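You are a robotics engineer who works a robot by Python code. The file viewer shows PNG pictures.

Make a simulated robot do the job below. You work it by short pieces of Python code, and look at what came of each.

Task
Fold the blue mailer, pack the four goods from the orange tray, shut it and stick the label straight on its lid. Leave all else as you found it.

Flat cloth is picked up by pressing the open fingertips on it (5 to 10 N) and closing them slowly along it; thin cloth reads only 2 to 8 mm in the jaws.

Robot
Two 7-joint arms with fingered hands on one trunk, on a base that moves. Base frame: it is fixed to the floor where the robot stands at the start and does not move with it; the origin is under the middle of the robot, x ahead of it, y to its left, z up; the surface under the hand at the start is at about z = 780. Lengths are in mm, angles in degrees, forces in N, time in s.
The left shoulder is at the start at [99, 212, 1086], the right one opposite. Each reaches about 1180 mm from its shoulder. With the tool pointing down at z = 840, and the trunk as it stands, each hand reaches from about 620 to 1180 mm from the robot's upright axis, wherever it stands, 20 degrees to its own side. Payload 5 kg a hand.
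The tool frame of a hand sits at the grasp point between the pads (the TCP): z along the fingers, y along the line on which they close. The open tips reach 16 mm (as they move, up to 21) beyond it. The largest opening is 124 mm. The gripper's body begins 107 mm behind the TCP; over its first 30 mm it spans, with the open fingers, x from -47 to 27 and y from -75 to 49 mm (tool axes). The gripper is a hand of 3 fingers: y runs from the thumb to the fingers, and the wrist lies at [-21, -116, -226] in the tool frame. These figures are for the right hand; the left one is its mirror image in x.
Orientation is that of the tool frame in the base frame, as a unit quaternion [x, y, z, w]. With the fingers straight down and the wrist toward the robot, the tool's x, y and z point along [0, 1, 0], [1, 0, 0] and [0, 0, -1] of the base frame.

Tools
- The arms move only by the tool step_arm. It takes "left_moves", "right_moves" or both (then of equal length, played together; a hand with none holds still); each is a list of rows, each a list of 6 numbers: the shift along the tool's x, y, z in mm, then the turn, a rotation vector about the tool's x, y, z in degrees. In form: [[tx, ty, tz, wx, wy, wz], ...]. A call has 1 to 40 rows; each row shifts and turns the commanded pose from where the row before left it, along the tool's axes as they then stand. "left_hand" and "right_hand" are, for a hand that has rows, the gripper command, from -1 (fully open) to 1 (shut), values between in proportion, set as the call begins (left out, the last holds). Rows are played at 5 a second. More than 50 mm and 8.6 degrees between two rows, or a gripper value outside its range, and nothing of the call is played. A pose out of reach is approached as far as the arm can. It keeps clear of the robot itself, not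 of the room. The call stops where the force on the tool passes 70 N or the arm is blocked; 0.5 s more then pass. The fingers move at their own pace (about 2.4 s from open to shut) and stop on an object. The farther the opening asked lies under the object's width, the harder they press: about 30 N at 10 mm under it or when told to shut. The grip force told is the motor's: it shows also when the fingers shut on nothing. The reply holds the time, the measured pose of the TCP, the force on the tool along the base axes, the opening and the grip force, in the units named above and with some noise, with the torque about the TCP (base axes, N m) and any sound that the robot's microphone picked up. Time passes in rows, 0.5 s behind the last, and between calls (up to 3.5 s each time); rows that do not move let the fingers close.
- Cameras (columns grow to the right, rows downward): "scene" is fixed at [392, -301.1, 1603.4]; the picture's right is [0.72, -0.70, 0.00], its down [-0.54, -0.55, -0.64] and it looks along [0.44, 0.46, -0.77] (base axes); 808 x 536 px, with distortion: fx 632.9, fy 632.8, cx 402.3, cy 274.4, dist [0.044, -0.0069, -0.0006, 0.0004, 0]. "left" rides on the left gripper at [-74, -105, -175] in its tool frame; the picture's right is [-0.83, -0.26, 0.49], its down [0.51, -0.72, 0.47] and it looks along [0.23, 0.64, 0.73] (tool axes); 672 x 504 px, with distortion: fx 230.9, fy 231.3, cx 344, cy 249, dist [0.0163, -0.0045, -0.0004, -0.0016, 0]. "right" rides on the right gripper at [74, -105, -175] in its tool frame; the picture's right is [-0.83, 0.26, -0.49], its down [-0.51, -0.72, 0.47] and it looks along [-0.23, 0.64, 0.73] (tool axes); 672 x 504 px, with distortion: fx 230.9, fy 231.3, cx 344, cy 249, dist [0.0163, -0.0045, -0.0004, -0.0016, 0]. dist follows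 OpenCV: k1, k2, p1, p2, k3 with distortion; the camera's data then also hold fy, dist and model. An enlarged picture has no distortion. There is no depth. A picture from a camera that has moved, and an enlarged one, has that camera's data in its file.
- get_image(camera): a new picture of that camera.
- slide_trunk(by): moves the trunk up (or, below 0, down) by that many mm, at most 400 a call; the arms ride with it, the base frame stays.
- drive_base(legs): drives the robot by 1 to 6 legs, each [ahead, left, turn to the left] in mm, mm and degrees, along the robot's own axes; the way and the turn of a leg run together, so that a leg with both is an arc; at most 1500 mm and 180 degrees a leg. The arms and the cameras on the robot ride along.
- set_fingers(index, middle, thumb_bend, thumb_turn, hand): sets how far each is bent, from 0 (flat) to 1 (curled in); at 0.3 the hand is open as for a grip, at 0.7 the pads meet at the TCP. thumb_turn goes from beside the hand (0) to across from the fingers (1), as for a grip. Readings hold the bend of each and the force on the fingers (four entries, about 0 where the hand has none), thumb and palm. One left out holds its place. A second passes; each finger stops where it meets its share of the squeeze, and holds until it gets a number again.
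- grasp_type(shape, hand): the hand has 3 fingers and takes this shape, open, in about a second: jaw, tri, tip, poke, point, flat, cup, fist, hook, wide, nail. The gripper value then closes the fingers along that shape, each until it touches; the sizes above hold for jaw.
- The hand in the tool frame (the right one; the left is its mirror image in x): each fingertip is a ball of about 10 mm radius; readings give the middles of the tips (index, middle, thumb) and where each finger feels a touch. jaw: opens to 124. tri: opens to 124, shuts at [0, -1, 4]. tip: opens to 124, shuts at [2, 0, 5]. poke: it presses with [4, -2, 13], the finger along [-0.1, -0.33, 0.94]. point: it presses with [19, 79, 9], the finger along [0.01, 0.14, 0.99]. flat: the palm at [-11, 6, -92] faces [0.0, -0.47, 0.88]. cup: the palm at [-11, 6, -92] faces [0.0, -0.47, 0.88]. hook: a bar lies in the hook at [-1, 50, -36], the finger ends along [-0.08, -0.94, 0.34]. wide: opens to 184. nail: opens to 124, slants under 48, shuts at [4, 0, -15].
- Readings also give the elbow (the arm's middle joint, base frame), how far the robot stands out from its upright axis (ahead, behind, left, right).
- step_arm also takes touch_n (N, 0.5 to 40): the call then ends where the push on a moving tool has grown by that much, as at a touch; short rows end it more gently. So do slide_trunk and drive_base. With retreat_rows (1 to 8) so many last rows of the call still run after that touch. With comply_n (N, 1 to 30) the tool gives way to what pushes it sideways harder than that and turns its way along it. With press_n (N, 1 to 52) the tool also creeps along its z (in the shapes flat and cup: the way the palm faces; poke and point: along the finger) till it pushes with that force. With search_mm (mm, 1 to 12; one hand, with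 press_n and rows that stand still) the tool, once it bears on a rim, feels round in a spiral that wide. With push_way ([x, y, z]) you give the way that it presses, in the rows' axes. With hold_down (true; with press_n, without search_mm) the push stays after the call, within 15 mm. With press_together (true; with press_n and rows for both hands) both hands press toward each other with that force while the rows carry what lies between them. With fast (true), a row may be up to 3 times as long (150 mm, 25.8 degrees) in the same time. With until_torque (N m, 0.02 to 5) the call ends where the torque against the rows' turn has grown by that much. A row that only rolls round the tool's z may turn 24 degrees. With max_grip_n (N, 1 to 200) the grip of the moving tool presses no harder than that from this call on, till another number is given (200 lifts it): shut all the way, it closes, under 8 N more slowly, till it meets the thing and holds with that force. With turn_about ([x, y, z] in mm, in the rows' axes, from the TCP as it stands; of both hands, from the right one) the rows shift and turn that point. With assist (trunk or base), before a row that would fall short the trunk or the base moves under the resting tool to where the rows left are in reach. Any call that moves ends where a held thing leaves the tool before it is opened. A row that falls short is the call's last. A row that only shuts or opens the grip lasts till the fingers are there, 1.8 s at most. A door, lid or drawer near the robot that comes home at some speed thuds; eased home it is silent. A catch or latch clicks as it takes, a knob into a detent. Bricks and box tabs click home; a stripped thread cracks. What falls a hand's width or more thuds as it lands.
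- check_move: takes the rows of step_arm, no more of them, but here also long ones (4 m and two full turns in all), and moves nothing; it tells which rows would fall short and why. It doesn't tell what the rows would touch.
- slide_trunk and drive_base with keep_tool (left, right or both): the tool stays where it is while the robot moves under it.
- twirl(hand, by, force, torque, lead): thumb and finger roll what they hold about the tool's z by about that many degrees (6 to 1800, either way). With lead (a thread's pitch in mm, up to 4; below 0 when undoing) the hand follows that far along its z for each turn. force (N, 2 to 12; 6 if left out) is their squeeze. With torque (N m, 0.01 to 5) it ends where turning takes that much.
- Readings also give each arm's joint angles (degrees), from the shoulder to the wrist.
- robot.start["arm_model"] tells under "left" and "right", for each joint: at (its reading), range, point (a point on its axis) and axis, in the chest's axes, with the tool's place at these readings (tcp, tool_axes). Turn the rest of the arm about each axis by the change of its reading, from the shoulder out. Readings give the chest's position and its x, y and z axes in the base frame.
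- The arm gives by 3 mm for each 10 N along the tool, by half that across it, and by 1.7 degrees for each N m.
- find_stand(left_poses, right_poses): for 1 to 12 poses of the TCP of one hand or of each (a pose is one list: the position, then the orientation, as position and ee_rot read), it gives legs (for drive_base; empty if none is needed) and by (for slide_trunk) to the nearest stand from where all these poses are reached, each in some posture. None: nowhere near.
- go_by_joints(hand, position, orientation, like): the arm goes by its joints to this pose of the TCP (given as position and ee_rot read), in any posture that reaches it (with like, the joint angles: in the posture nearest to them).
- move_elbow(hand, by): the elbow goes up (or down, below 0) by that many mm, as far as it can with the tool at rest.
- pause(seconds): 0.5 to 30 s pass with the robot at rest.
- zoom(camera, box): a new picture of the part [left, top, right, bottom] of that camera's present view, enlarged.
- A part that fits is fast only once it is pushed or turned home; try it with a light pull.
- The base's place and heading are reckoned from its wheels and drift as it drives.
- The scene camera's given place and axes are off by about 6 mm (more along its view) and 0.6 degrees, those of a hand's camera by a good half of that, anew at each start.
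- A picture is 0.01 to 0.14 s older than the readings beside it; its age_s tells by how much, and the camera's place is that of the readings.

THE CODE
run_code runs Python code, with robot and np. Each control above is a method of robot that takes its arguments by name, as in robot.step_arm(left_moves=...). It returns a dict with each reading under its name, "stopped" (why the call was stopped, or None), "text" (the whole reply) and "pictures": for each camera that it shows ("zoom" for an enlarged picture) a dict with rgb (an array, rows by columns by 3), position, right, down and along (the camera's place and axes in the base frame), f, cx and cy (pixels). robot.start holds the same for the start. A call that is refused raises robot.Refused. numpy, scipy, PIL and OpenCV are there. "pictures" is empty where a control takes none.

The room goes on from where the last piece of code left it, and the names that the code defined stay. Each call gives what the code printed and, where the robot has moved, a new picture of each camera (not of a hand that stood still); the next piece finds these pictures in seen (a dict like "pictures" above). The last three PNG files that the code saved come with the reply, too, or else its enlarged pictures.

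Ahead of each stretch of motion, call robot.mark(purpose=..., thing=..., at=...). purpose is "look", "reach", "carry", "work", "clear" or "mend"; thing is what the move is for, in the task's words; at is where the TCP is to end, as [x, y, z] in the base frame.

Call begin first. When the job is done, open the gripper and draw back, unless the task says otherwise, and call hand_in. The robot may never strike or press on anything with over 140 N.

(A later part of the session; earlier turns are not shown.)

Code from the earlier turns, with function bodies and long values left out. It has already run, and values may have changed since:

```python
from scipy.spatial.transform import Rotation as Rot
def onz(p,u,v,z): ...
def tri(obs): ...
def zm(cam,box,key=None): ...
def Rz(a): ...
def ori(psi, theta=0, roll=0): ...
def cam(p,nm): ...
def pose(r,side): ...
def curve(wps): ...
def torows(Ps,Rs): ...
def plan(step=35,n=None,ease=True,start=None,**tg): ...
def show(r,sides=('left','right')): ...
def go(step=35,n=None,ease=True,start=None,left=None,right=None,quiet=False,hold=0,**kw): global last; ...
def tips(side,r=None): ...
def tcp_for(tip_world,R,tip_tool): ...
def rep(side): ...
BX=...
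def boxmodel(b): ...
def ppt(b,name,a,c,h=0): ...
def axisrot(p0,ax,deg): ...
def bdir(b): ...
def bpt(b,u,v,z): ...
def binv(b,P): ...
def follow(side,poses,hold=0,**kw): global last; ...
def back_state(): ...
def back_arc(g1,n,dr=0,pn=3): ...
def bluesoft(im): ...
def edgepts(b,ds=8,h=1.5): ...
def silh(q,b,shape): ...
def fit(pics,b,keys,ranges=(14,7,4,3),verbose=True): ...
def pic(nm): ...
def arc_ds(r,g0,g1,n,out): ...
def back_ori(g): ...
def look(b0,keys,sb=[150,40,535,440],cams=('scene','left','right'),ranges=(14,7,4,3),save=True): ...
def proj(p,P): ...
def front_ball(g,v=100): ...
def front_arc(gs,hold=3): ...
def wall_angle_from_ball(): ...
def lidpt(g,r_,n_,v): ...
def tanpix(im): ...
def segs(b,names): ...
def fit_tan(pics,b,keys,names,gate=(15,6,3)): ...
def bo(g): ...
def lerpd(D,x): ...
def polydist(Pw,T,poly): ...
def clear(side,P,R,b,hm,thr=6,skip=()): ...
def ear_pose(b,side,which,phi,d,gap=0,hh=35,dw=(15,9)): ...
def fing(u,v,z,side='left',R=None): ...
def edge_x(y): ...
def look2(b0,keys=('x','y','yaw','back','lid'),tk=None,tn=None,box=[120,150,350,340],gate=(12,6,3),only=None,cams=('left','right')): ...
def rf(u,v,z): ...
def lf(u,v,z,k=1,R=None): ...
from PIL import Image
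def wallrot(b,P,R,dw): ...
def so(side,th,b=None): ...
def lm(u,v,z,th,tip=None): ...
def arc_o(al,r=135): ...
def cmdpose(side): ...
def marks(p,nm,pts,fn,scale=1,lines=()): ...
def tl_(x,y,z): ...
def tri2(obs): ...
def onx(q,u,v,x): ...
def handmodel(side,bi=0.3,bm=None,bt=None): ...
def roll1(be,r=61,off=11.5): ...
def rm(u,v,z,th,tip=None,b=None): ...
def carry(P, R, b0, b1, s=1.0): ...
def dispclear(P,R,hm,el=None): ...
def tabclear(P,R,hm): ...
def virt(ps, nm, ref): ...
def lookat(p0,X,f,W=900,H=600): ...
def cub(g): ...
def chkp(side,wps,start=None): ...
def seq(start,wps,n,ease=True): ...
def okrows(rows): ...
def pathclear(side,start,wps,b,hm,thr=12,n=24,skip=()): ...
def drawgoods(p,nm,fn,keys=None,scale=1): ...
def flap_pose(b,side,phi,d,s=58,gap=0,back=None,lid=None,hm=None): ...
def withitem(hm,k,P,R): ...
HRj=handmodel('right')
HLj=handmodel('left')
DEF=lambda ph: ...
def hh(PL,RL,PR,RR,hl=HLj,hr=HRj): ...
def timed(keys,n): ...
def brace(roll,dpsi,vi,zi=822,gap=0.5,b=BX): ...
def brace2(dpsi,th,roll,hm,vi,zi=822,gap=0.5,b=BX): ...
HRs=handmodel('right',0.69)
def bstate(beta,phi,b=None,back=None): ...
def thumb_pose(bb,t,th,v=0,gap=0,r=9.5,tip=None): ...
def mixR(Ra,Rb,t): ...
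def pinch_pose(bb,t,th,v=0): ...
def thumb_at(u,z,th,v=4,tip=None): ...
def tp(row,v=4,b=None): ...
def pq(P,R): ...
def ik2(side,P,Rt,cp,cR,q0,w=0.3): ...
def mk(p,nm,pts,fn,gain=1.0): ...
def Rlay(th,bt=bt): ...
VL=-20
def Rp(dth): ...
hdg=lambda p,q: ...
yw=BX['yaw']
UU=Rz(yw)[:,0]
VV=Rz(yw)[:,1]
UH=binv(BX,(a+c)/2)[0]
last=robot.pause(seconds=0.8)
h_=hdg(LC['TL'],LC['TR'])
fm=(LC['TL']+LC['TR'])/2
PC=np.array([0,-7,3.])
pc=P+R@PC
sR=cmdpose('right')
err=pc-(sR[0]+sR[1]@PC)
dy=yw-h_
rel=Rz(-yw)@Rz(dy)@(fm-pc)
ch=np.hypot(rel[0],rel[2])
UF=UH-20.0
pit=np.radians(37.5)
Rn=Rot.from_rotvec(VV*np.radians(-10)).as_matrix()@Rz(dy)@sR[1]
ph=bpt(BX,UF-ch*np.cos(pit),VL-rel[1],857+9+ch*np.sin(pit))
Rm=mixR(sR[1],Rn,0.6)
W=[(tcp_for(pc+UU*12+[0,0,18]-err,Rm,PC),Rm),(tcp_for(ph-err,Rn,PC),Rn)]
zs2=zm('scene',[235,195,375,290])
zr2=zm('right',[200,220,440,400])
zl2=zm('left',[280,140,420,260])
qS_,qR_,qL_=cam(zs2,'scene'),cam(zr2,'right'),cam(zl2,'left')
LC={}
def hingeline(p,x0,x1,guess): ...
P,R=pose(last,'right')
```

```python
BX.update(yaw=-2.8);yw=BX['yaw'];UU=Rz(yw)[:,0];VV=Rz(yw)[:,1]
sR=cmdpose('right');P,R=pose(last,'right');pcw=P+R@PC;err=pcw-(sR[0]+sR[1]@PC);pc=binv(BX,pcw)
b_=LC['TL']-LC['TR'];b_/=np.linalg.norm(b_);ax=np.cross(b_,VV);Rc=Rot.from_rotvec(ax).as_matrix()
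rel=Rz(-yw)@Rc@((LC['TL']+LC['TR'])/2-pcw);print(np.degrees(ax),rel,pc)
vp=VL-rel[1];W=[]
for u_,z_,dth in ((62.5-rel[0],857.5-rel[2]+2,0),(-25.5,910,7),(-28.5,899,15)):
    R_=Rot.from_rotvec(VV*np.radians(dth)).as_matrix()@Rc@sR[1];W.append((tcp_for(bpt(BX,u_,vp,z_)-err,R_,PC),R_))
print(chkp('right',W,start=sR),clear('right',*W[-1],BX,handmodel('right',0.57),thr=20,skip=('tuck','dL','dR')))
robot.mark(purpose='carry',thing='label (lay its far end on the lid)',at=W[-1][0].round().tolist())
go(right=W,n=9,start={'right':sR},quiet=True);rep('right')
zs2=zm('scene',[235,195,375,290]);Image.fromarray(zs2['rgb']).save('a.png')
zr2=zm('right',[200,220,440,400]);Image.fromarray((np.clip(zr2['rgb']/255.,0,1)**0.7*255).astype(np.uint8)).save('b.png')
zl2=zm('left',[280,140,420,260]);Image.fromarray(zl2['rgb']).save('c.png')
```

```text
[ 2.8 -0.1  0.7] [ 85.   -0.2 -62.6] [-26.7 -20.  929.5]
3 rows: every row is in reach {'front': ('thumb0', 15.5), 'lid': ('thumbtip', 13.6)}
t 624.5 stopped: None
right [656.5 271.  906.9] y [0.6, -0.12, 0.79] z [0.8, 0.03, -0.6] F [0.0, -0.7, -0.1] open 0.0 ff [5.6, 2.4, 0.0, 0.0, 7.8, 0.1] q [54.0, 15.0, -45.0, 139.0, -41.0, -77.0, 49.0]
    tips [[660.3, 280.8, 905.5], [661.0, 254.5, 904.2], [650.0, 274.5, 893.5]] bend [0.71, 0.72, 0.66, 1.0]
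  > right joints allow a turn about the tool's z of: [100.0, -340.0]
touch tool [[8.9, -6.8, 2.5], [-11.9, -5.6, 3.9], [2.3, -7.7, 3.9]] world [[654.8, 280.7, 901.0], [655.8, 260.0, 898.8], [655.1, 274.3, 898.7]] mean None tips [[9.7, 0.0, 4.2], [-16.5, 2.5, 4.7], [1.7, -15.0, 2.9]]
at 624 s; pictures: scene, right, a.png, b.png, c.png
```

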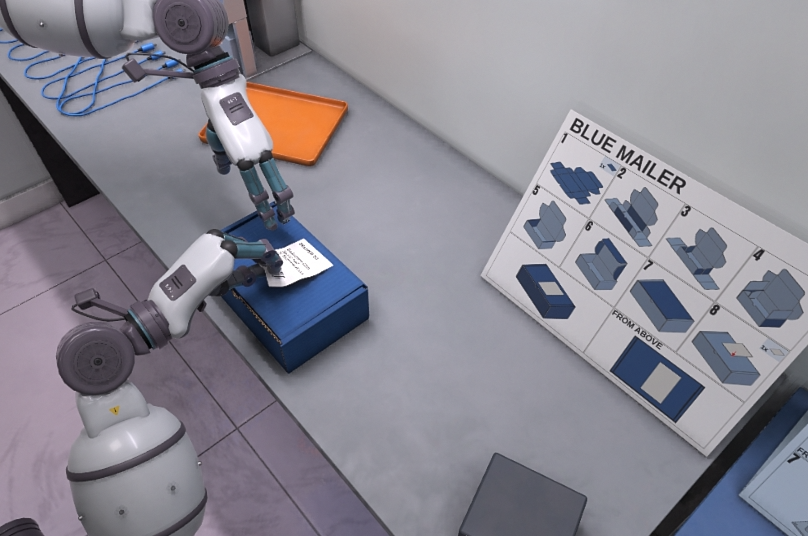

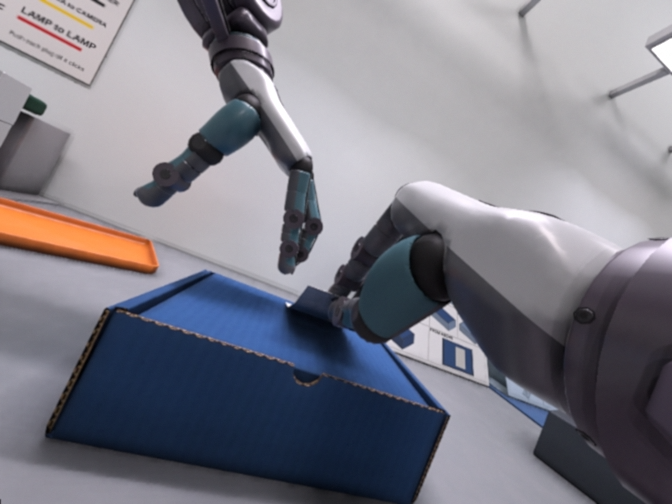

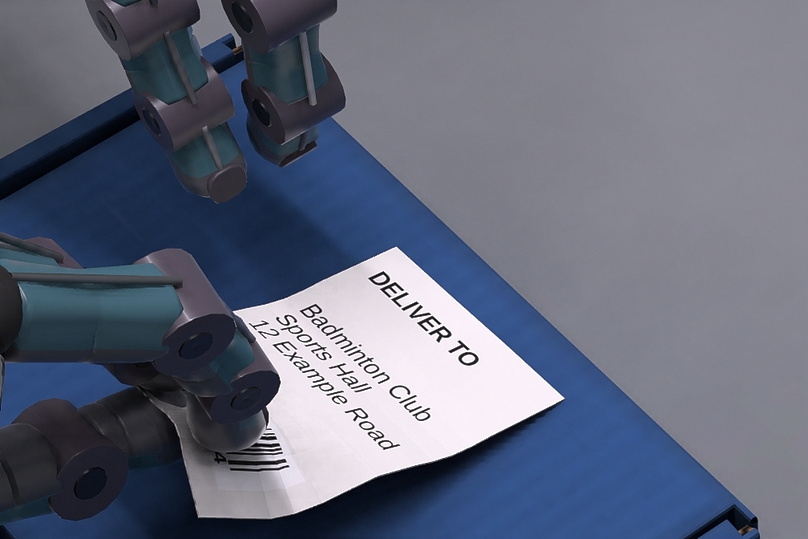

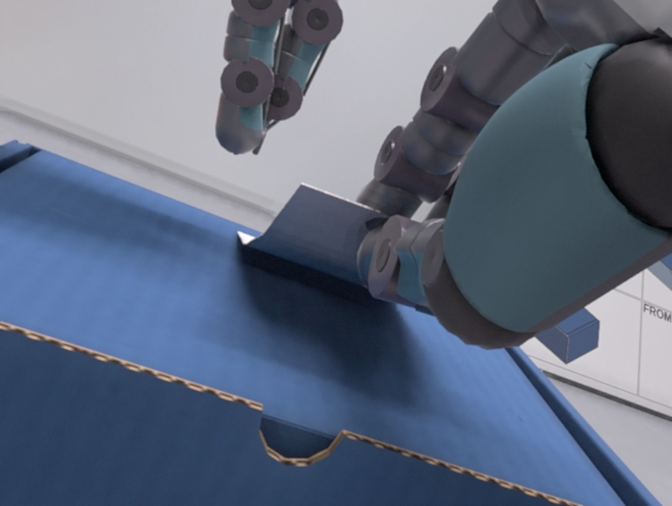

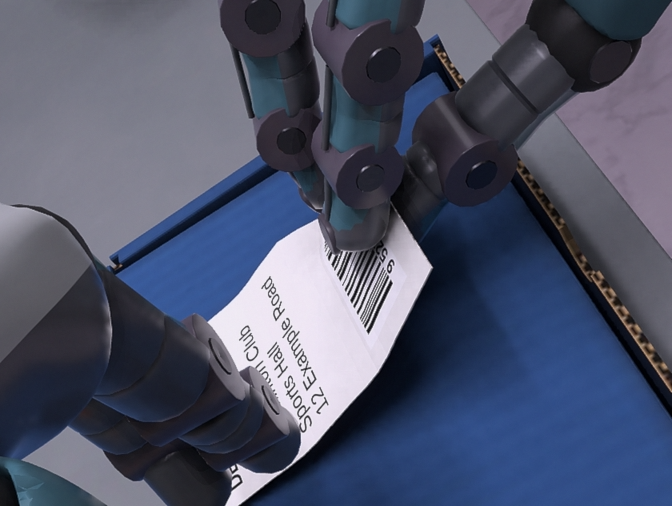

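```python
qS_,qR_=cam(zs2,'scene'),cam(zr2,'right')
X,res=tri([(qS_,397,247),(qR_,238,232)]);print(binv(BX,X),res)
for z_ in (857.5,X[2]):
    A_=onz(qS_,397,247,z_);B_=onz(qS_,565,399,z_);print(z_,binv(BX,A_).round(1),binv(BX,B_).round(1),np.linalg.norm(A_-B_),hdg(A_,B_))
print(hingeline(zs2,345,720,lambda x:122+(x-335)*(503-122)/(738-335)))
```

```text
[ 65.5  21.5 858.5] [array([0.2, 0.7]), array([-0.2, -0.4])]
857.5 [ 66.1  22.6 857.5] [ 68.  -53.4 857.5] 76.00737628477196 -1.3819788744658013
858.5330753023791 [ 65.6  21.8 858.5] [ 67.5 -54.1 858.5] 75.90268074248307 -1.3819788744657728
(np.float64(-2.787538267548062), np.float64(766.6571973650733), 63, np.float64(0.03454166978476448))
at 624 s; pictures: none, as the robot has not moved
```

```python
sR=cmdpose('right');sL=cmdpose('left');pcw=sR[0]+sR[1]@PC
R_=Rz(-1.3)@sR[1];WR=[(tcp_for(pcw-UU*1.0+VV*(-0.5),R_,PC),R_)]
tl=tips('left')[1];d=bpt(BX,54,-19,876)-tl
WL=[(sL[0]+d*[0.85,0.85,0.35],sL[1]),(sL[0]+d,sL[1])]
print(hh(*WL[-1],*WR[-1],HLj,HRs),hh(*WL[-1],*WR[-1],HLj,handmodel('right',0.55)),clear('left',WL[-1][0]-[0,0,7],WL[-1][1],BX,HLj,thr=12,skip=('base','dL','dR','tuck')))
mv=plan(n=7,start={'left':sL,'right':sR},left=WL);mv['right_moves']=seq(sR,WR,3)+[[0]*6]*(len(mv['left_moves'])-3)
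t=robot.check_move(**mv)['text'];print(t);assert 'every row' in t
robot.mark(purpose='work',thing='label (press its far part onto the lid)',at=WL[-1][0].round().tolist())
last=robot.step_arm(**mv)
dn=(pose(last,'left')[1].T@np.array([0,0,-1.])).tolist()
last=robot.step_arm(left_moves=[[0]*6]*7,press_n=14,push_way=dn,hold_down=True);rep('left');rep('right')
zs2=zm('scene',[235,195,375,290]);Image.fromarray(zs2['rgb']).save('a.png')
zl2=zm('left',[280,160,420,300]);Image.fromarray(zl2['rgb']).save('c.png')
```

```text
(24, 'index1', 'index0') (14, 'index1', 'indextip') {'lid': ('middletip', 1.3)}
every row is in reach
left fingertips at the last pose, as now bent (base frame): [[713.0, 268.0, 877.0], [736.0, 268.0, 875.0], [727.0, 411.0, 889.0]]
right fingertips at the last pose, as now bent (base frame): [[659.0, 278.0, 906.0], [658.0, 253.0, 905.0], [649.0, 272.0, 894.0]]
t 628.2 stopped: None
left [724.3 338.8 876.6] y [-0.04, -1.0, -0.04] z [-0.01, 0.04, -1.0] F [-1.5, 4.2, 13.4] open 122.6 ff [0.1, 14.3, 0.0, 0.0, 0.0, 0.0] q [-38.0, 139.0, 70.0, 98.0, 127.0, -54.0, -49.0]
    tips [[713.6, 268.2, 869.6], [735.9, 268.7, 869.8], [727.6, 411.1, 877.7]] bend [0.3, 0.31, 0.3, 0.97]
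  > left joints allow a turn about the tool's z of: [40.0, -120.0]
touch tool [None, [19.5, 72.9, 14.6], None] world [[740.8, 265.8, 859.0]] mean [-1.24, 2.01, 9.59] tips [[-7.8, 71.2, 4.2], [14.4, 69.8, 3.9], [0.4, -72.4, 1.8]]
t 628.2 stopped: None
right [655.  269.6 907.4] y [0.59, -0.13, 0.79] z [0.8, 0.01, -0.6] F [1.3, 0.0, -1.1] open 0.0 ff [6.9, 2.0, 0.0, 0.0, 8.0, 0.0] q [54.0, 14.0, -45.0, 139.0, -43.0, -78.0, 48.0]
    tips [[659.0, 278.1, 906.2], [659.3, 254.6, 904.5], [647.6, 273.7, 892.6]] bend [0.71, 0.71, 0.66, 1.0]
  > left joints allow a turn about the tool's z of: [40.0, -120.0]
touch tool [[8.2, -7.7, 2.6], [-12.6, -6.8, 5.3], [1.7, -7.1, 4.3]] world [[653.1, 278.8, 900.7], [654.4, 258.1, 897.4], [654.4, 272.3, 899.4]] mean [1.19, -0.67, -0.94] tips [[8.6, 0.3, 4.0], [-14.9, 2.2, 5.0], [1.9, -16.7, 3.0]]
at 628 s; pictures: scene, left, a.png, c.png
```

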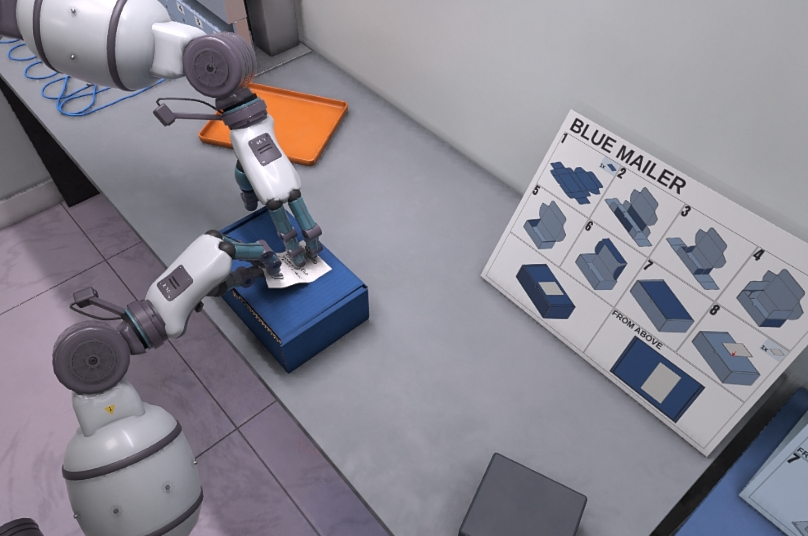

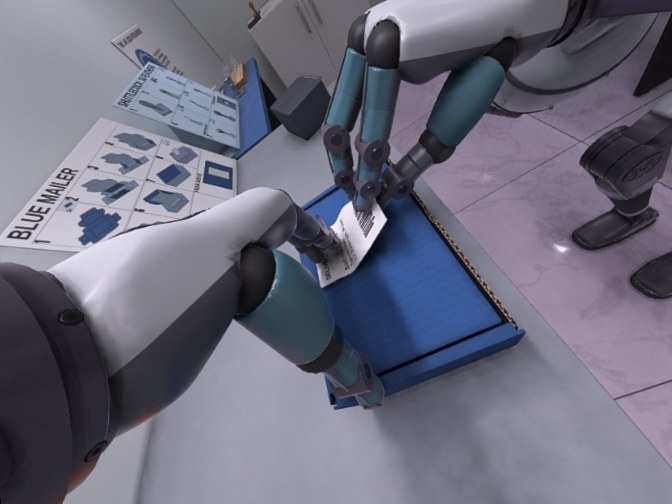

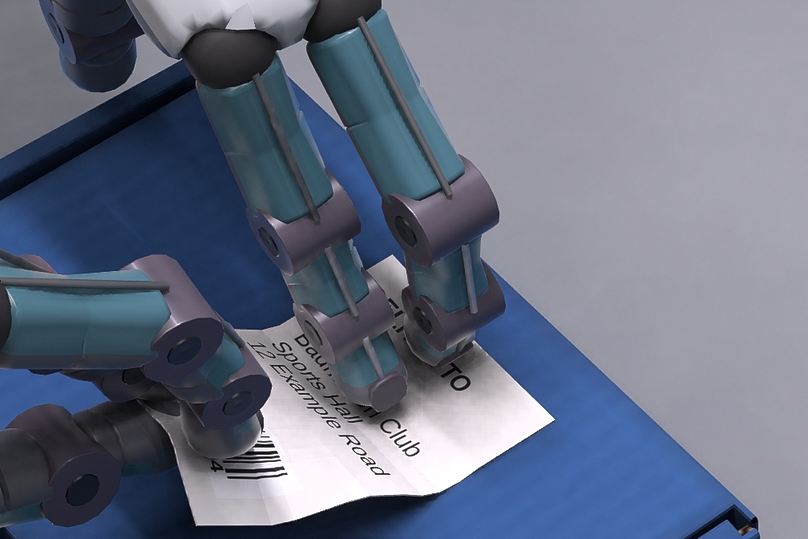

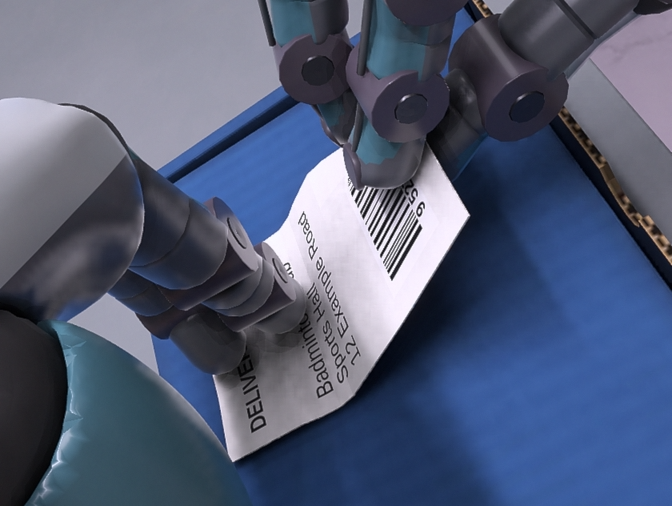

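```python
qS_=cam(zs2,'scene');A_=onz(qS_,395,255,857.5);B_=onz(qS_,555,421,857.5);print(binv(BX,A_).round(1),binv(BX,B_).round(1),np.linalg.norm(A_-B_),hdg(A_,B_))
sR=cmdpose('right')
rows=[np.r_[sR[1].T@(UU*0.3+[0,0,-1.0]),0,0,0].tolist()]*5+[[0]*6]*4
robot.mark(purpose='clear',thing='label',at=(sR[0]+[1.5,0,-5]).round().tolist())
last=robot.step_arm(right_moves=rows,right_hand=0.4);rep('right');show(last,('left',))
zs2=zm('scene',[235,195,375,290]);Image.fromarray(zs2['rgb']).save('a.png')
zl2=zm('left',[280,160,420,300]);Image.fromarray(zl2['rgb']).save('c.png')
```

```text
[ 63.9  20.5 857.5] [ 61.2 -57.8 857.5] 78.36119183487534 -4.7659579279242905
t 631.2 stopped: None
right [655.3 267.7 903.9] y [0.59, -0.13, 0.79] z [0.8, 0.01, -0.6] F [-0.1, 0.5, 0.0] open 37.1 ff [0.0, 0.0, 0.0, 0.0, 0.0, 0.0] q [53.0, 15.0, -45.0, 139.0, -43.0, -77.0, 49.0]
    tips [[676.3, 272.3, 924.6], [674.6, 248.8, 921.5], [640.6, 271.4, 877.5]] bend [0.58, 0.58, 0.58, 1.0]
  > right joints allow a turn about the tool's z of: [100.0, -340.0]
touch tool None world [] mean [1.46, -0.1, -0.38] tips [[8.3, 28.3, 4.5], [-15.4, 27.9, 4.7], [-0.3, -30.2, 4.0]]
t 631.2 stopped: None
left [724.4 338.9 876.5] y [-0.04, -1.0, -0.04] z [-0.0, 0.04, -1.0] F [-0.7, 3.7, 14.3] open 123.7 ff [0.0, 13.4, 0.0, 0.0, 0.0, 0.0] q [-38.0, 139.0, 70.0, 98.0, 127.0, -54.0, -49.0]
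    tips [[713.9, 268.3, 869.5], [736.9, 265.5, 868.0], [727.5, 411.2, 877.6]] bend [0.3, 0.3, 0.3, 0.97]
  > right joints allow a turn about the tool's z of: [100.0, -340.0]
at 631 s; pictures: scene, right, a.png, c.png
```

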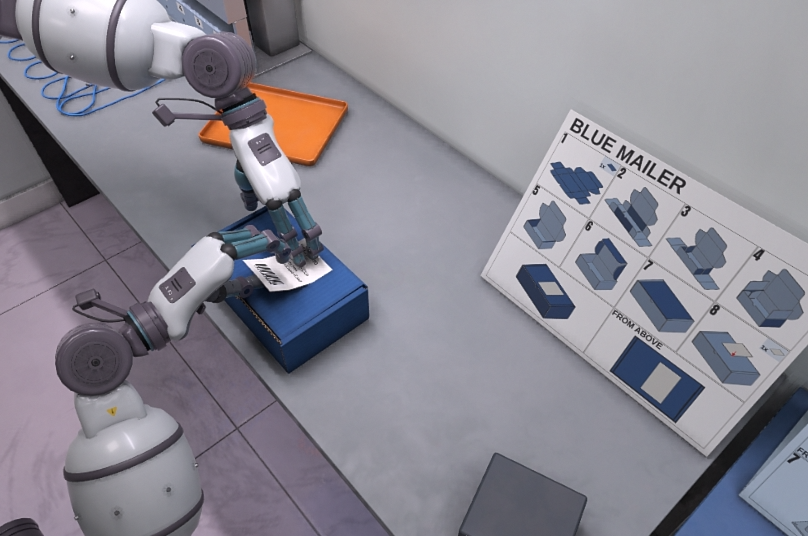

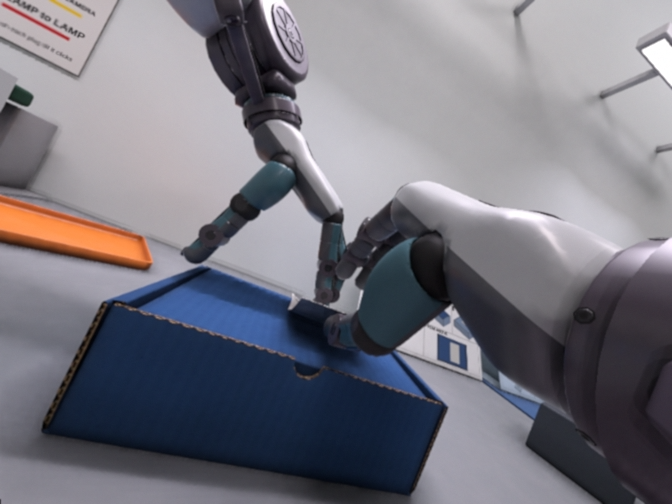

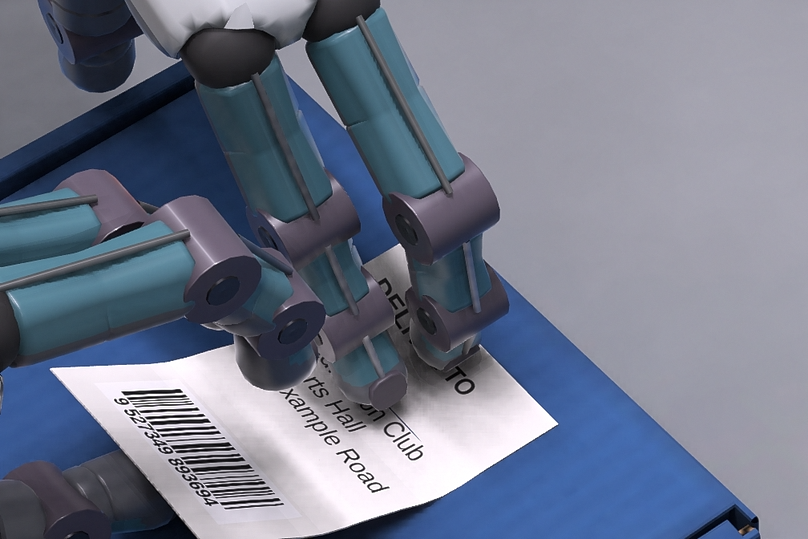

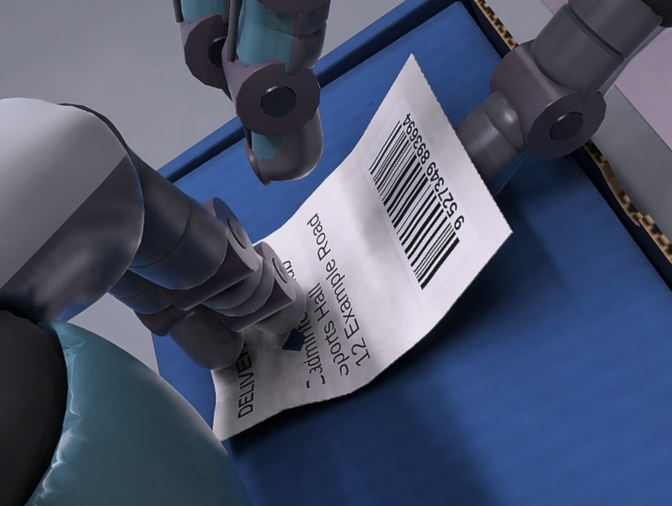

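```python
sR=cmdpose('right')
ds=[(-3,0.5),(-5,1),(-6,1),(-6,1),(-6,1),(-6,1.5),(-5,2),(-3,2)]
rows=[np.r_[sR[1].T@(UU*a+[0,0,h]),0,0,0].tolist() for a,h in ds]
t=robot.check_move(right_moves=rows)['text'];print(t);assert 'every row' in t
robot.mark(purpose='clear',thing='label',at=(sR[0]-UU*40+[0,0,10]).round().tolist())
last=robot.step_arm(right_moves=rows,touch_n=3);rep('right');show(last,('left',))
zs2=zm('scene',[225,200,375,310]);Image.fromarray(zs2['rgb']).save('a.png')
zr2=zm('right',[250,260,390,365]);Image.fromarray((np.clip(zr2['rgb']/255.,0,1)**0.7*255).astype(np.uint8)).save('b.png')
zl2=zm('left',[280,160,420,300]);Image.fromarray(zl2['rgb']).save('c.png')
```

```text
every row is in reach
right fingertips at the last pose, as now bent (base frame): [[638.0, 276.0, 933.0], [636.0, 252.0, 930.0], [602.0, 275.0, 887.0]]
t 633.5 stopped: None
right [617.2 270.6 913.3] y [0.59, -0.13, 0.79] z [0.8, 0.01, -0.6] F [0.4, 0.3, -0.3] open 37.1 ff [0.0, 0.0, 0.1, 0.0, 0.0, 0.0] q [52.0, 14.0, -48.0, 143.0, -46.0, -80.0, 47.0]
    tips [[638.2, 275.2, 934.0], [636.5, 251.7, 930.9], [602.5, 274.3, 886.9]] bend [0.58, 0.58, 0.58, 1.0]
  > right joints allow a turn about the tool's z of: [90.0, 0.0]
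touch tool None world [] mean None tips [[8.3, 28.3, 4.5], [-15.4, 27.9, 4.7], [-0.3, -30.2, 4.0]]
t 633.5 stopped: None
left [724.5 337.5 875.8] y [-0.04, -1.0, -0.04] z [-0.0, 0.04, -1.0] F [-0.5, 2.2, 13.6] open 123.7 ff [0.0, 14.1, 0.0, 0.1, 0.0, 0.0] q [-38.0, 139.0, 70.0, 98.0, 127.0, -54.0, -49.0]
    tips [[713.7, 266.9, 868.9], [737.2, 264.8, 868.0], [727.9, 409.8, 876.7]] bend [0.3, 0.3, 0.3, 0.97]
  > right joints allow a turn about the tool's z of: [90.0, 0.0]
at 634 s; pictures: scene, right, a.png, b.png, c.png
```

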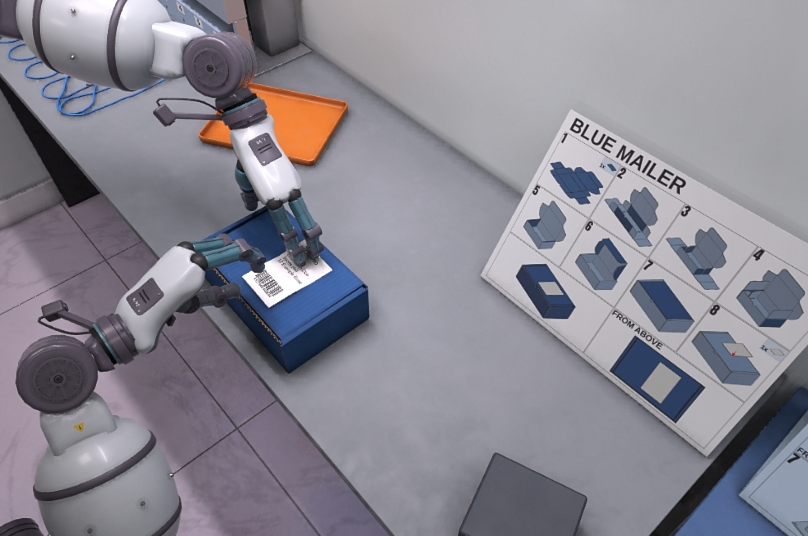

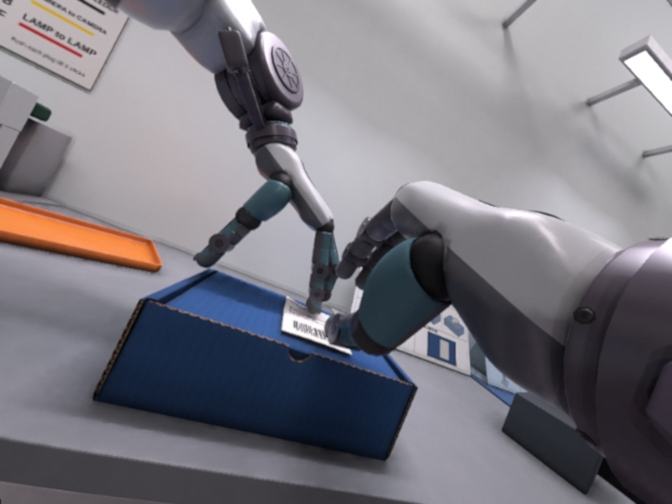

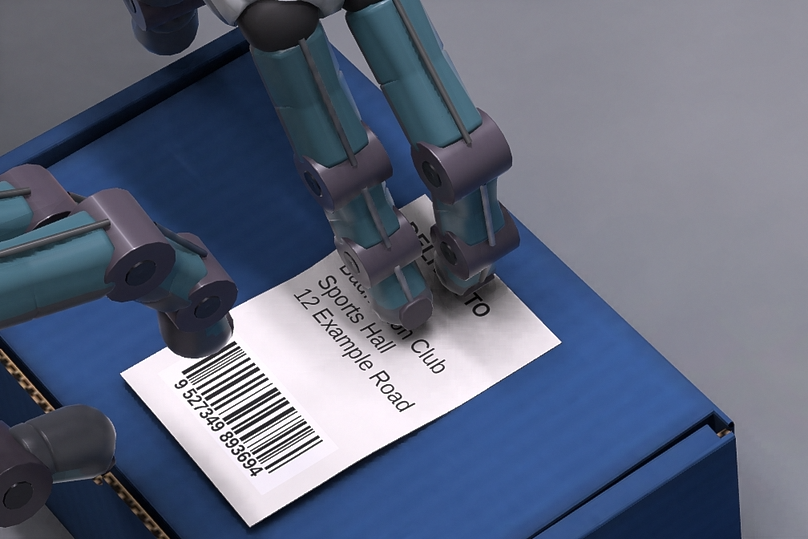

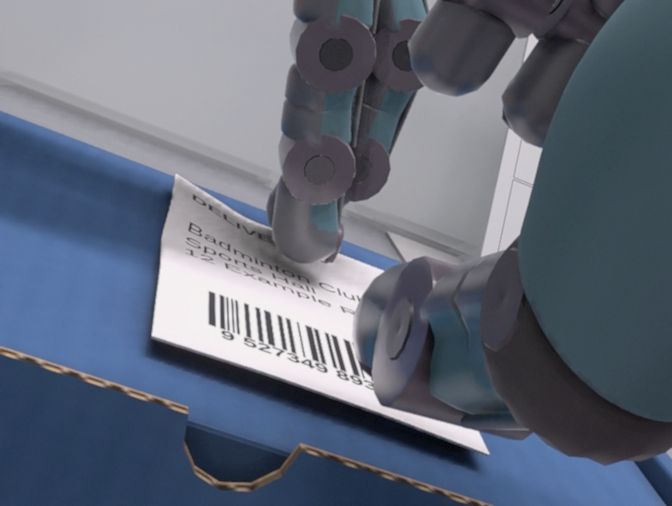

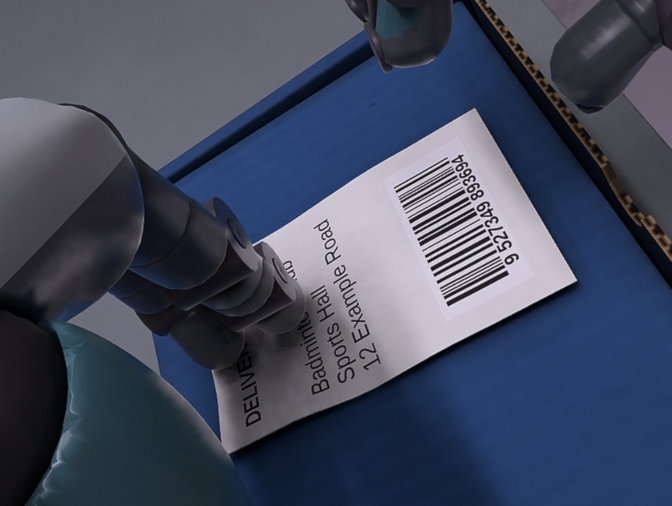

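```python
qS_,qR_,qL_=cam(zs2,'scene'),cam(zr2,'right'),cam(zl2,'left');LC={}
for k,o in {'TL':[(qS_,424,195),(qR_,177,173),(qL_,231,454)],'BL':[(qS_,120,374),(qR_,152,339),(qL_,577,281)],'BR':[(qS_,249,527),(qR_,490,454),(qL_,474,108)]}.items():
    X,res=tri(o);LC[k]=X;print(k,binv(BX,X).round(1),res)
LC['TR']=onz(qS_,561,342,859);print('TR',binv(BX,LC['TR']).round(1))
print('near',hdg(LC['BL'],LC['BR']),'far',hdg(LC['TL'],LC['TR']),'left',hdg(LC['TL'],LC['BL'])+90,'right',hdg(LC['TR'],LC['BR'])+90)
print(hingeline(zs2,530,710,lambda x:228+(x-530)*(398-228)/(712-530)))
```

```text
TL [ 62.2  15.7 863.2] [array([-1.2, -0.7]), array([-0.4,  1.8]), array([-1.7, -0.5])]
BL [-50.   19.8 857.8] [array([ 2.2, -1.1]), array([-0.9,  0.4]), array([ 2.4, -1.4])]
BR [-52.4 -56.2 858.4] [array([ 2.2, -2.3]), array([-0.6,  2.3]), array([ 1.7, -1.7])]
TR [ 60.4 -60.4 859. ]
near -4.652990215520845 far -4.224953129666147 left -4.878728975732557 right -4.941134452848672
(np.float64(-2.7920698355200075), np.float64(766.8473221623494), 30, np.float64(0.03975395097237803))
at 634 s; pictures: none, as the robot has not moved
```

```python
lc=np.mean([LC[k] for k in LC],0);lyaw=-4.7;LU=Rz(lyaw)[:,0];LV=Rz(lyaw)[:,1];print(binv(BX,lc))
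def lp(a,c,z=856.5): return np.r_[(lc+LU*a+LV*c)[:2],z]
FT=np.array([-3.5,71.3,4.6])
def wp(a,c,R,h=0): return tcp_for(lp(a,c,856.5+11+h),R,FT),R
sR=cmdpose('right')
for dps in (0,-12):
  for th in (8,15,22,30):
    Rw=ori(lyaw+dps,th)
    W=[(sR[0]+[8,0,18],mixR(sR[1],Rw,0.4)),wp(-25,0,Rw,22),wp(-8,0,Rw),wp(-53,0,Rw),wp(-53,21,Rw),wp(10,21,Rw),wp(10,-21,Rw),wp(-53,-21,Rw)]
    print(dps,th,chkp('right',W,start=sR))
print([binv(BX,t_)-binv(BX,lc) for t_ in tips('left')])
```

```text
[  5.1 -20.3 859.6]
0 8 9 rows: every row is in reach
0 15 8 rows: every row is in reach
0 22 8 rows: right hand would fall short: row 8 (row 8: joint 4 at its end (1 is at the shoulder); short by 12.0 mm and 0.0 degrees; the last pose is in reach with the trunk moved by 50.0 mm; with assist the robot looks for a place from which the rows are in reach)
0 30 8 rows: right hand would fall short: row 8 (row 8: joint 4 at its end (1 is at the shoulder); short by 15.0 mm and 0.0 degrees; the last pose is in reach with the trunk moved by 50.0 mm; with assist the robot looks for a place from which the rows are in reach)
-12 8 9 rows: every row is in reach
-12 15 8 rows: every row is in reach
-12 22 8 rows: every row is in reach
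-12 30 8 rows: every row is in reach
[array([24.7, -0.6,  9.3]), array([48.3, -1.5,  8.4]), array([ 31.9, 142.9,  17.1])]
at 634 s; pictures: scene
```

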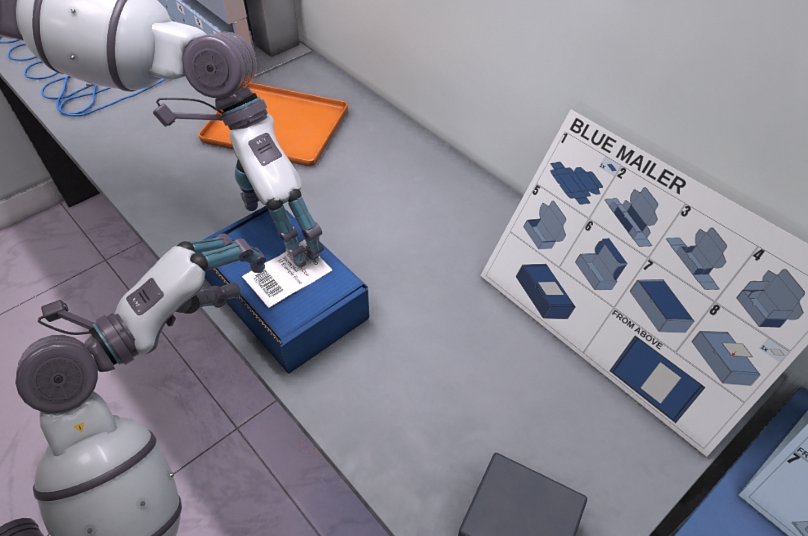

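```python
Rw=ori(lyaw-4,15,-4.5);sR=cmdpose('right')
W=[(sR[0]+[4,0,16],mixR(sR[1],Rw,0.35)),wp(-24,0,Rw,22),wp(-7,0,Rw,5)]
fR,_=curve([sR]+W);Ps,Rs=fR(np.linspace(0,1,13));PL,RL=pose(last,'left')
print([hh(PL,RL,P,R)[0] for P,R in zip(Ps,Rs)],[clear('right',P,R,BX,HRj,thr=4,skip=('tuck','dL','dR')) for P,R in zip(Ps,Rs)])
mv=plan(n=11,start={'right':sR},right=W);t=robot.check_move(**mv)['text'];print(t);assert 'every row' in t
assert min(hh(PL,RL,P,R)[0] for P,R in zip(Ps,Rs))>3
robot.mark(purpose='reach',thing='label (to wipe it down)',at=W[-1][0].round().tolist())
last=robot.step_arm(**mv,right_hand=-1,max_grip_n=30);show(last,('right',))
assert last['right_opening']>105
R=cmdpose('right')[1];dn=(R.T@np.array([0,0,-1.])).tolist()
rows=[[0]*6]*4+[np.r_[R.T@(-LU*5.1),0,0,0].tolist()]*9
robot.mark(purpose='work',thing='label (wipe it down)',at=wp(-53,0,Rw)[0].round().tolist())
last=robot.step_arm(right_moves=rows,press_n=9,push_way=dn,hold_down=True);rep('right');show(last,('left',))
zs2=zm('scene',[225,200,375,310]);Image.fromarray(zs2['rgb']).save('a.png')
zl2=zm('left',[280,160,420,300]);Image.fromarray(zl2['rgb']).save('c.png')
```

```text
[40, 35, 32, 30, 27, 25, 22, 21, 21, 23, 26, 26, 13] [{}, {}, {}, {}, {}, {}, {}, {}, {}, {}, {}, {}, {}]
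every row is in reach
right fingertips at the last pose, as now bent (base frame): [[642.0, 287.0, 860.0], [639.0, 263.0, 862.0], [585.0, 285.0, 847.0]]
t 636.2 stopped: None
right [611.6 282.3 856.5] y [0.96, -0.12, 0.26] z [0.25, -0.12, -0.96] F [-0.4, -0.9, -0.7] open 123.5 ff [0.0, 0.0, 0.1, 0.0, 0.0, 0.1] q [58.0, -7.0, -36.0, 135.0, -34.0, -114.0, 18.0]
    tips [[680.3, 282.1, 870.7], [678.2, 255.8, 871.2], [542.2, 290.6, 835.8]] bend [0.3, 0.3, 0.3, 0.97]
  > right joints allow a turn about the tool's z of: [40.0, -220.0]
t 639.3 stopped: None
right [568.4 286.  846.5] y [0.95, -0.12, 0.28] z [0.27, -0.12, -0.96] F [3.4, -1.4, 9.7] open 122.1 ff [1.6, 7.2, 0.0, 0.0, 0.0, 0.0] q [54.0, -6.0, -40.0, 139.0, -38.0, -115.0, 20.0]
    tips [[638.5, 285.3, 861.9], [637.0, 261.1, 863.5], [499.4, 294.4, 824.4]] bend [0.31, 0.29, 0.3, 0.97]
  > right joints allow a turn about the tool's z of: [40.0, -290.0]
touch tool [[9.6, 69.5, 12.4], [-10.1, 77.2, 15.7], None] world [[639.3, 285.5, 853.5], [644.6, 264.7, 854.0]] mean None tips [[8.6, 71.1, 4.1], [-15.5, 73.1, 5.0], [-0.4, -72.9, 1.7]]
t 639.3 stopped: None
left [724.3 337.1 875.7] y [-0.04, -1.0, -0.04] z [-0.0, 0.04, -1.0] F [-0.2, 0.9, 13.7] open 123.6 ff [0.0, 13.9, 0.0, 0.0, 0.1, 0.0] q [-38.0, 139.0, 70.0, 98.0, 127.0, -54.0, -49.0]
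    tips [[713.6, 266.5, 868.8], [737.2, 264.5, 867.9], [727.6, 409.4, 876.6]] bend [0.3, 0.3, 0.3, 0.97]
  > right joints allow a turn about the tool's z of: [40.0, -290.0]
at 639 s; pictures: scene, right, a.png, c.png
```

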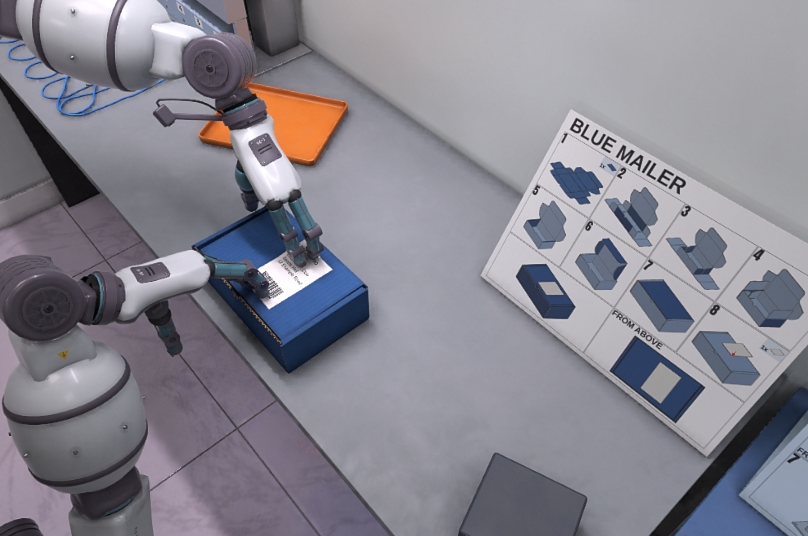

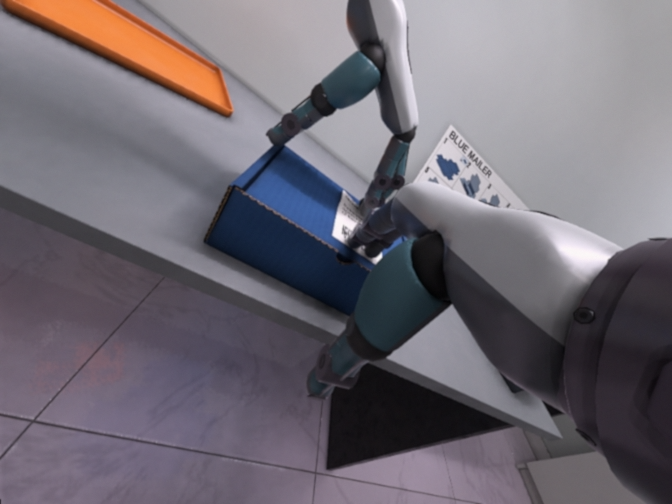

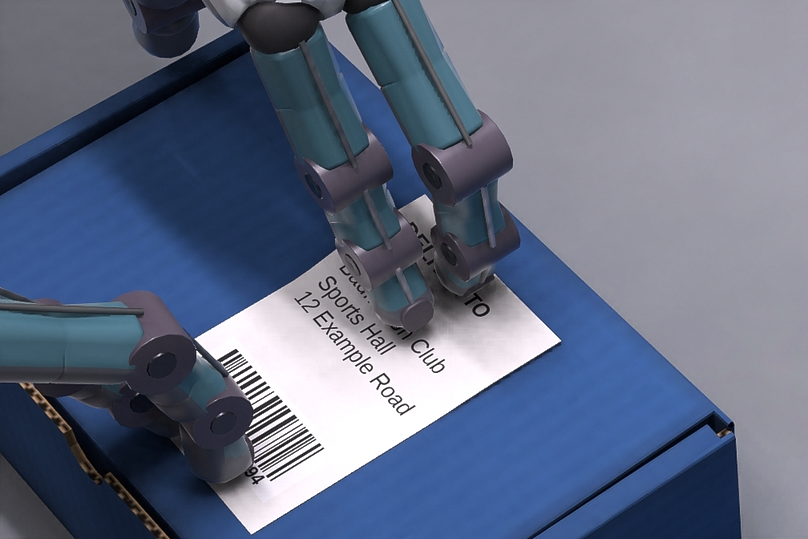

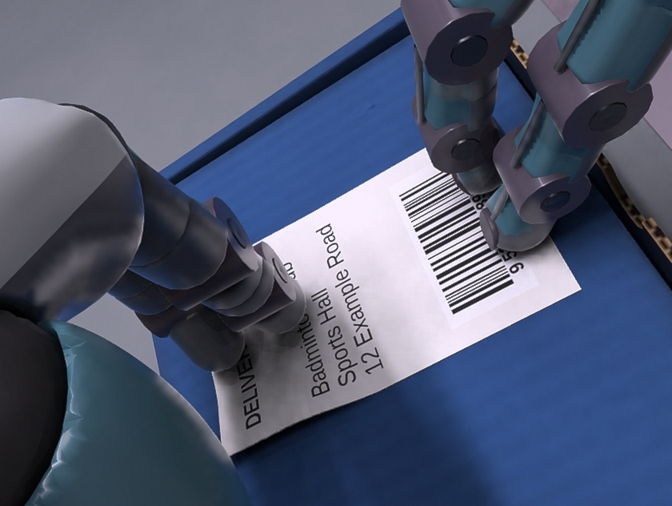

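```python
sL=cmdpose('left');piv=np.array([3.3,71.5,13.]);p0=sL[0]+sL[1]@piv
R2=Rot.from_rotvec(LV*np.radians(-7.0)).as_matrix()@sL[1];print(R2[:,2].round(2),(R2@np.array([-7.8,71.2,4.2])-R2@np.array([15.3,72.5,5.]))[2])
Ps=[sL[0]];Rs=[sL[1]]
for c_,f_ in [(-1,0.4),(-5,0.8),(-11,1),(-18,1),(-24,1),(-28,1),(-27,1),(-22,1),(-15,1),(-8,1),(-1,1),(6,1),(13,1),(20,1),(27,1),(34,1),(42,1),(51,1),(60,1),(68,1),(73,1)]:
    R_=mixR(sL[1],R2,f_);Ps.append(tcp_for(p0+LV*c_+[0,0,1.5*f_],R_,piv));Rs.append(R_)
rows=torows(Ps,Rs);t=robot.check_move(left_moves=rows)['text'];print(t);assert 'every row' in t and okrows(rows)
PR_,RR_=pose(last,'right');print(min(hh(P,R,PR_,RR_)[0] for P,R in zip(Ps,Rs)))
robot.mark(purpose='work',thing='label (wipe its far part down)',at=Ps[-1].round().tolist())
last=robot.step_arm(left_moves=rows,press_n=9,push_way=(R2.T@np.array([0,0,-1.])).tolist(),hold_down=True);rep('left');show(last,('right',))
zs2=zm('scene',[225,200,375,310]);Image.fromarray(zs2['rgb']).save('a.png')
zl2=zm('left',[280,140,420,280]);Image.fromarray(zl2['rgb']).save('c.png')
```

```text
[ 0.1  0.1 -1. ] -1.5594505059973764
every row is in reach
left fingertips at the last pose, as now bent (base frame): [[718.0, 342.0, 860.0], [742.0, 341.0, 861.0], [730.0, 485.0, 872.0]]
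48
t 644.0 stopped: None
left [727.2 408.7 873.9] y [-0.03, -1.0, -0.04] z [0.11, 0.04, -0.99] F [0.7, -3.1, 8.4] open 119.1 ff [0.0, 7.8, 0.0, 0.1, 0.1, 0.0] q [-36.0, 130.0, 68.0, 103.0, 123.0, -52.0, -54.0]
    tips [[717.5, 338.0, 866.1], [741.6, 337.4, 866.9], [730.2, 481.1, 875.0]] bend [0.3, 0.31, 0.33, 0.97]
  > left joints allow a turn about the tool's z of: [70.0, -160.0]
touch tool [None, [9.8, 73.7, 16.4], None] world [[736.2, 335.3, 855.7]] mean None tips [[-7.8, 71.2, 4.2], [16.3, 71.0, 6.0], [0.4, -72.4, 1.8]]
t 644.0 stopped: None
right [567.6 285.2 847. ] y [0.95, -0.12, 0.28] z [0.27, -0.12, -0.96] F [-0.5, 0.0, 8.4] open 122.3 ff [0.3, 8.7, 0.0, 0.0, 0.0, 0.0] q [54.0, -6.0, -41.0, 139.0, -38.0, -115.0, 19.0]
    tips [[637.6, 284.4, 862.4], [633.5, 259.9, 864.3], [498.6, 293.7, 824.9]] bend [0.3, 0.3, 0.3, 0.97]
  > left joints allow a turn about the tool's z of: [70.0, -160.0]
at 644 s; pictures: scene, left, a.png, c.png
```

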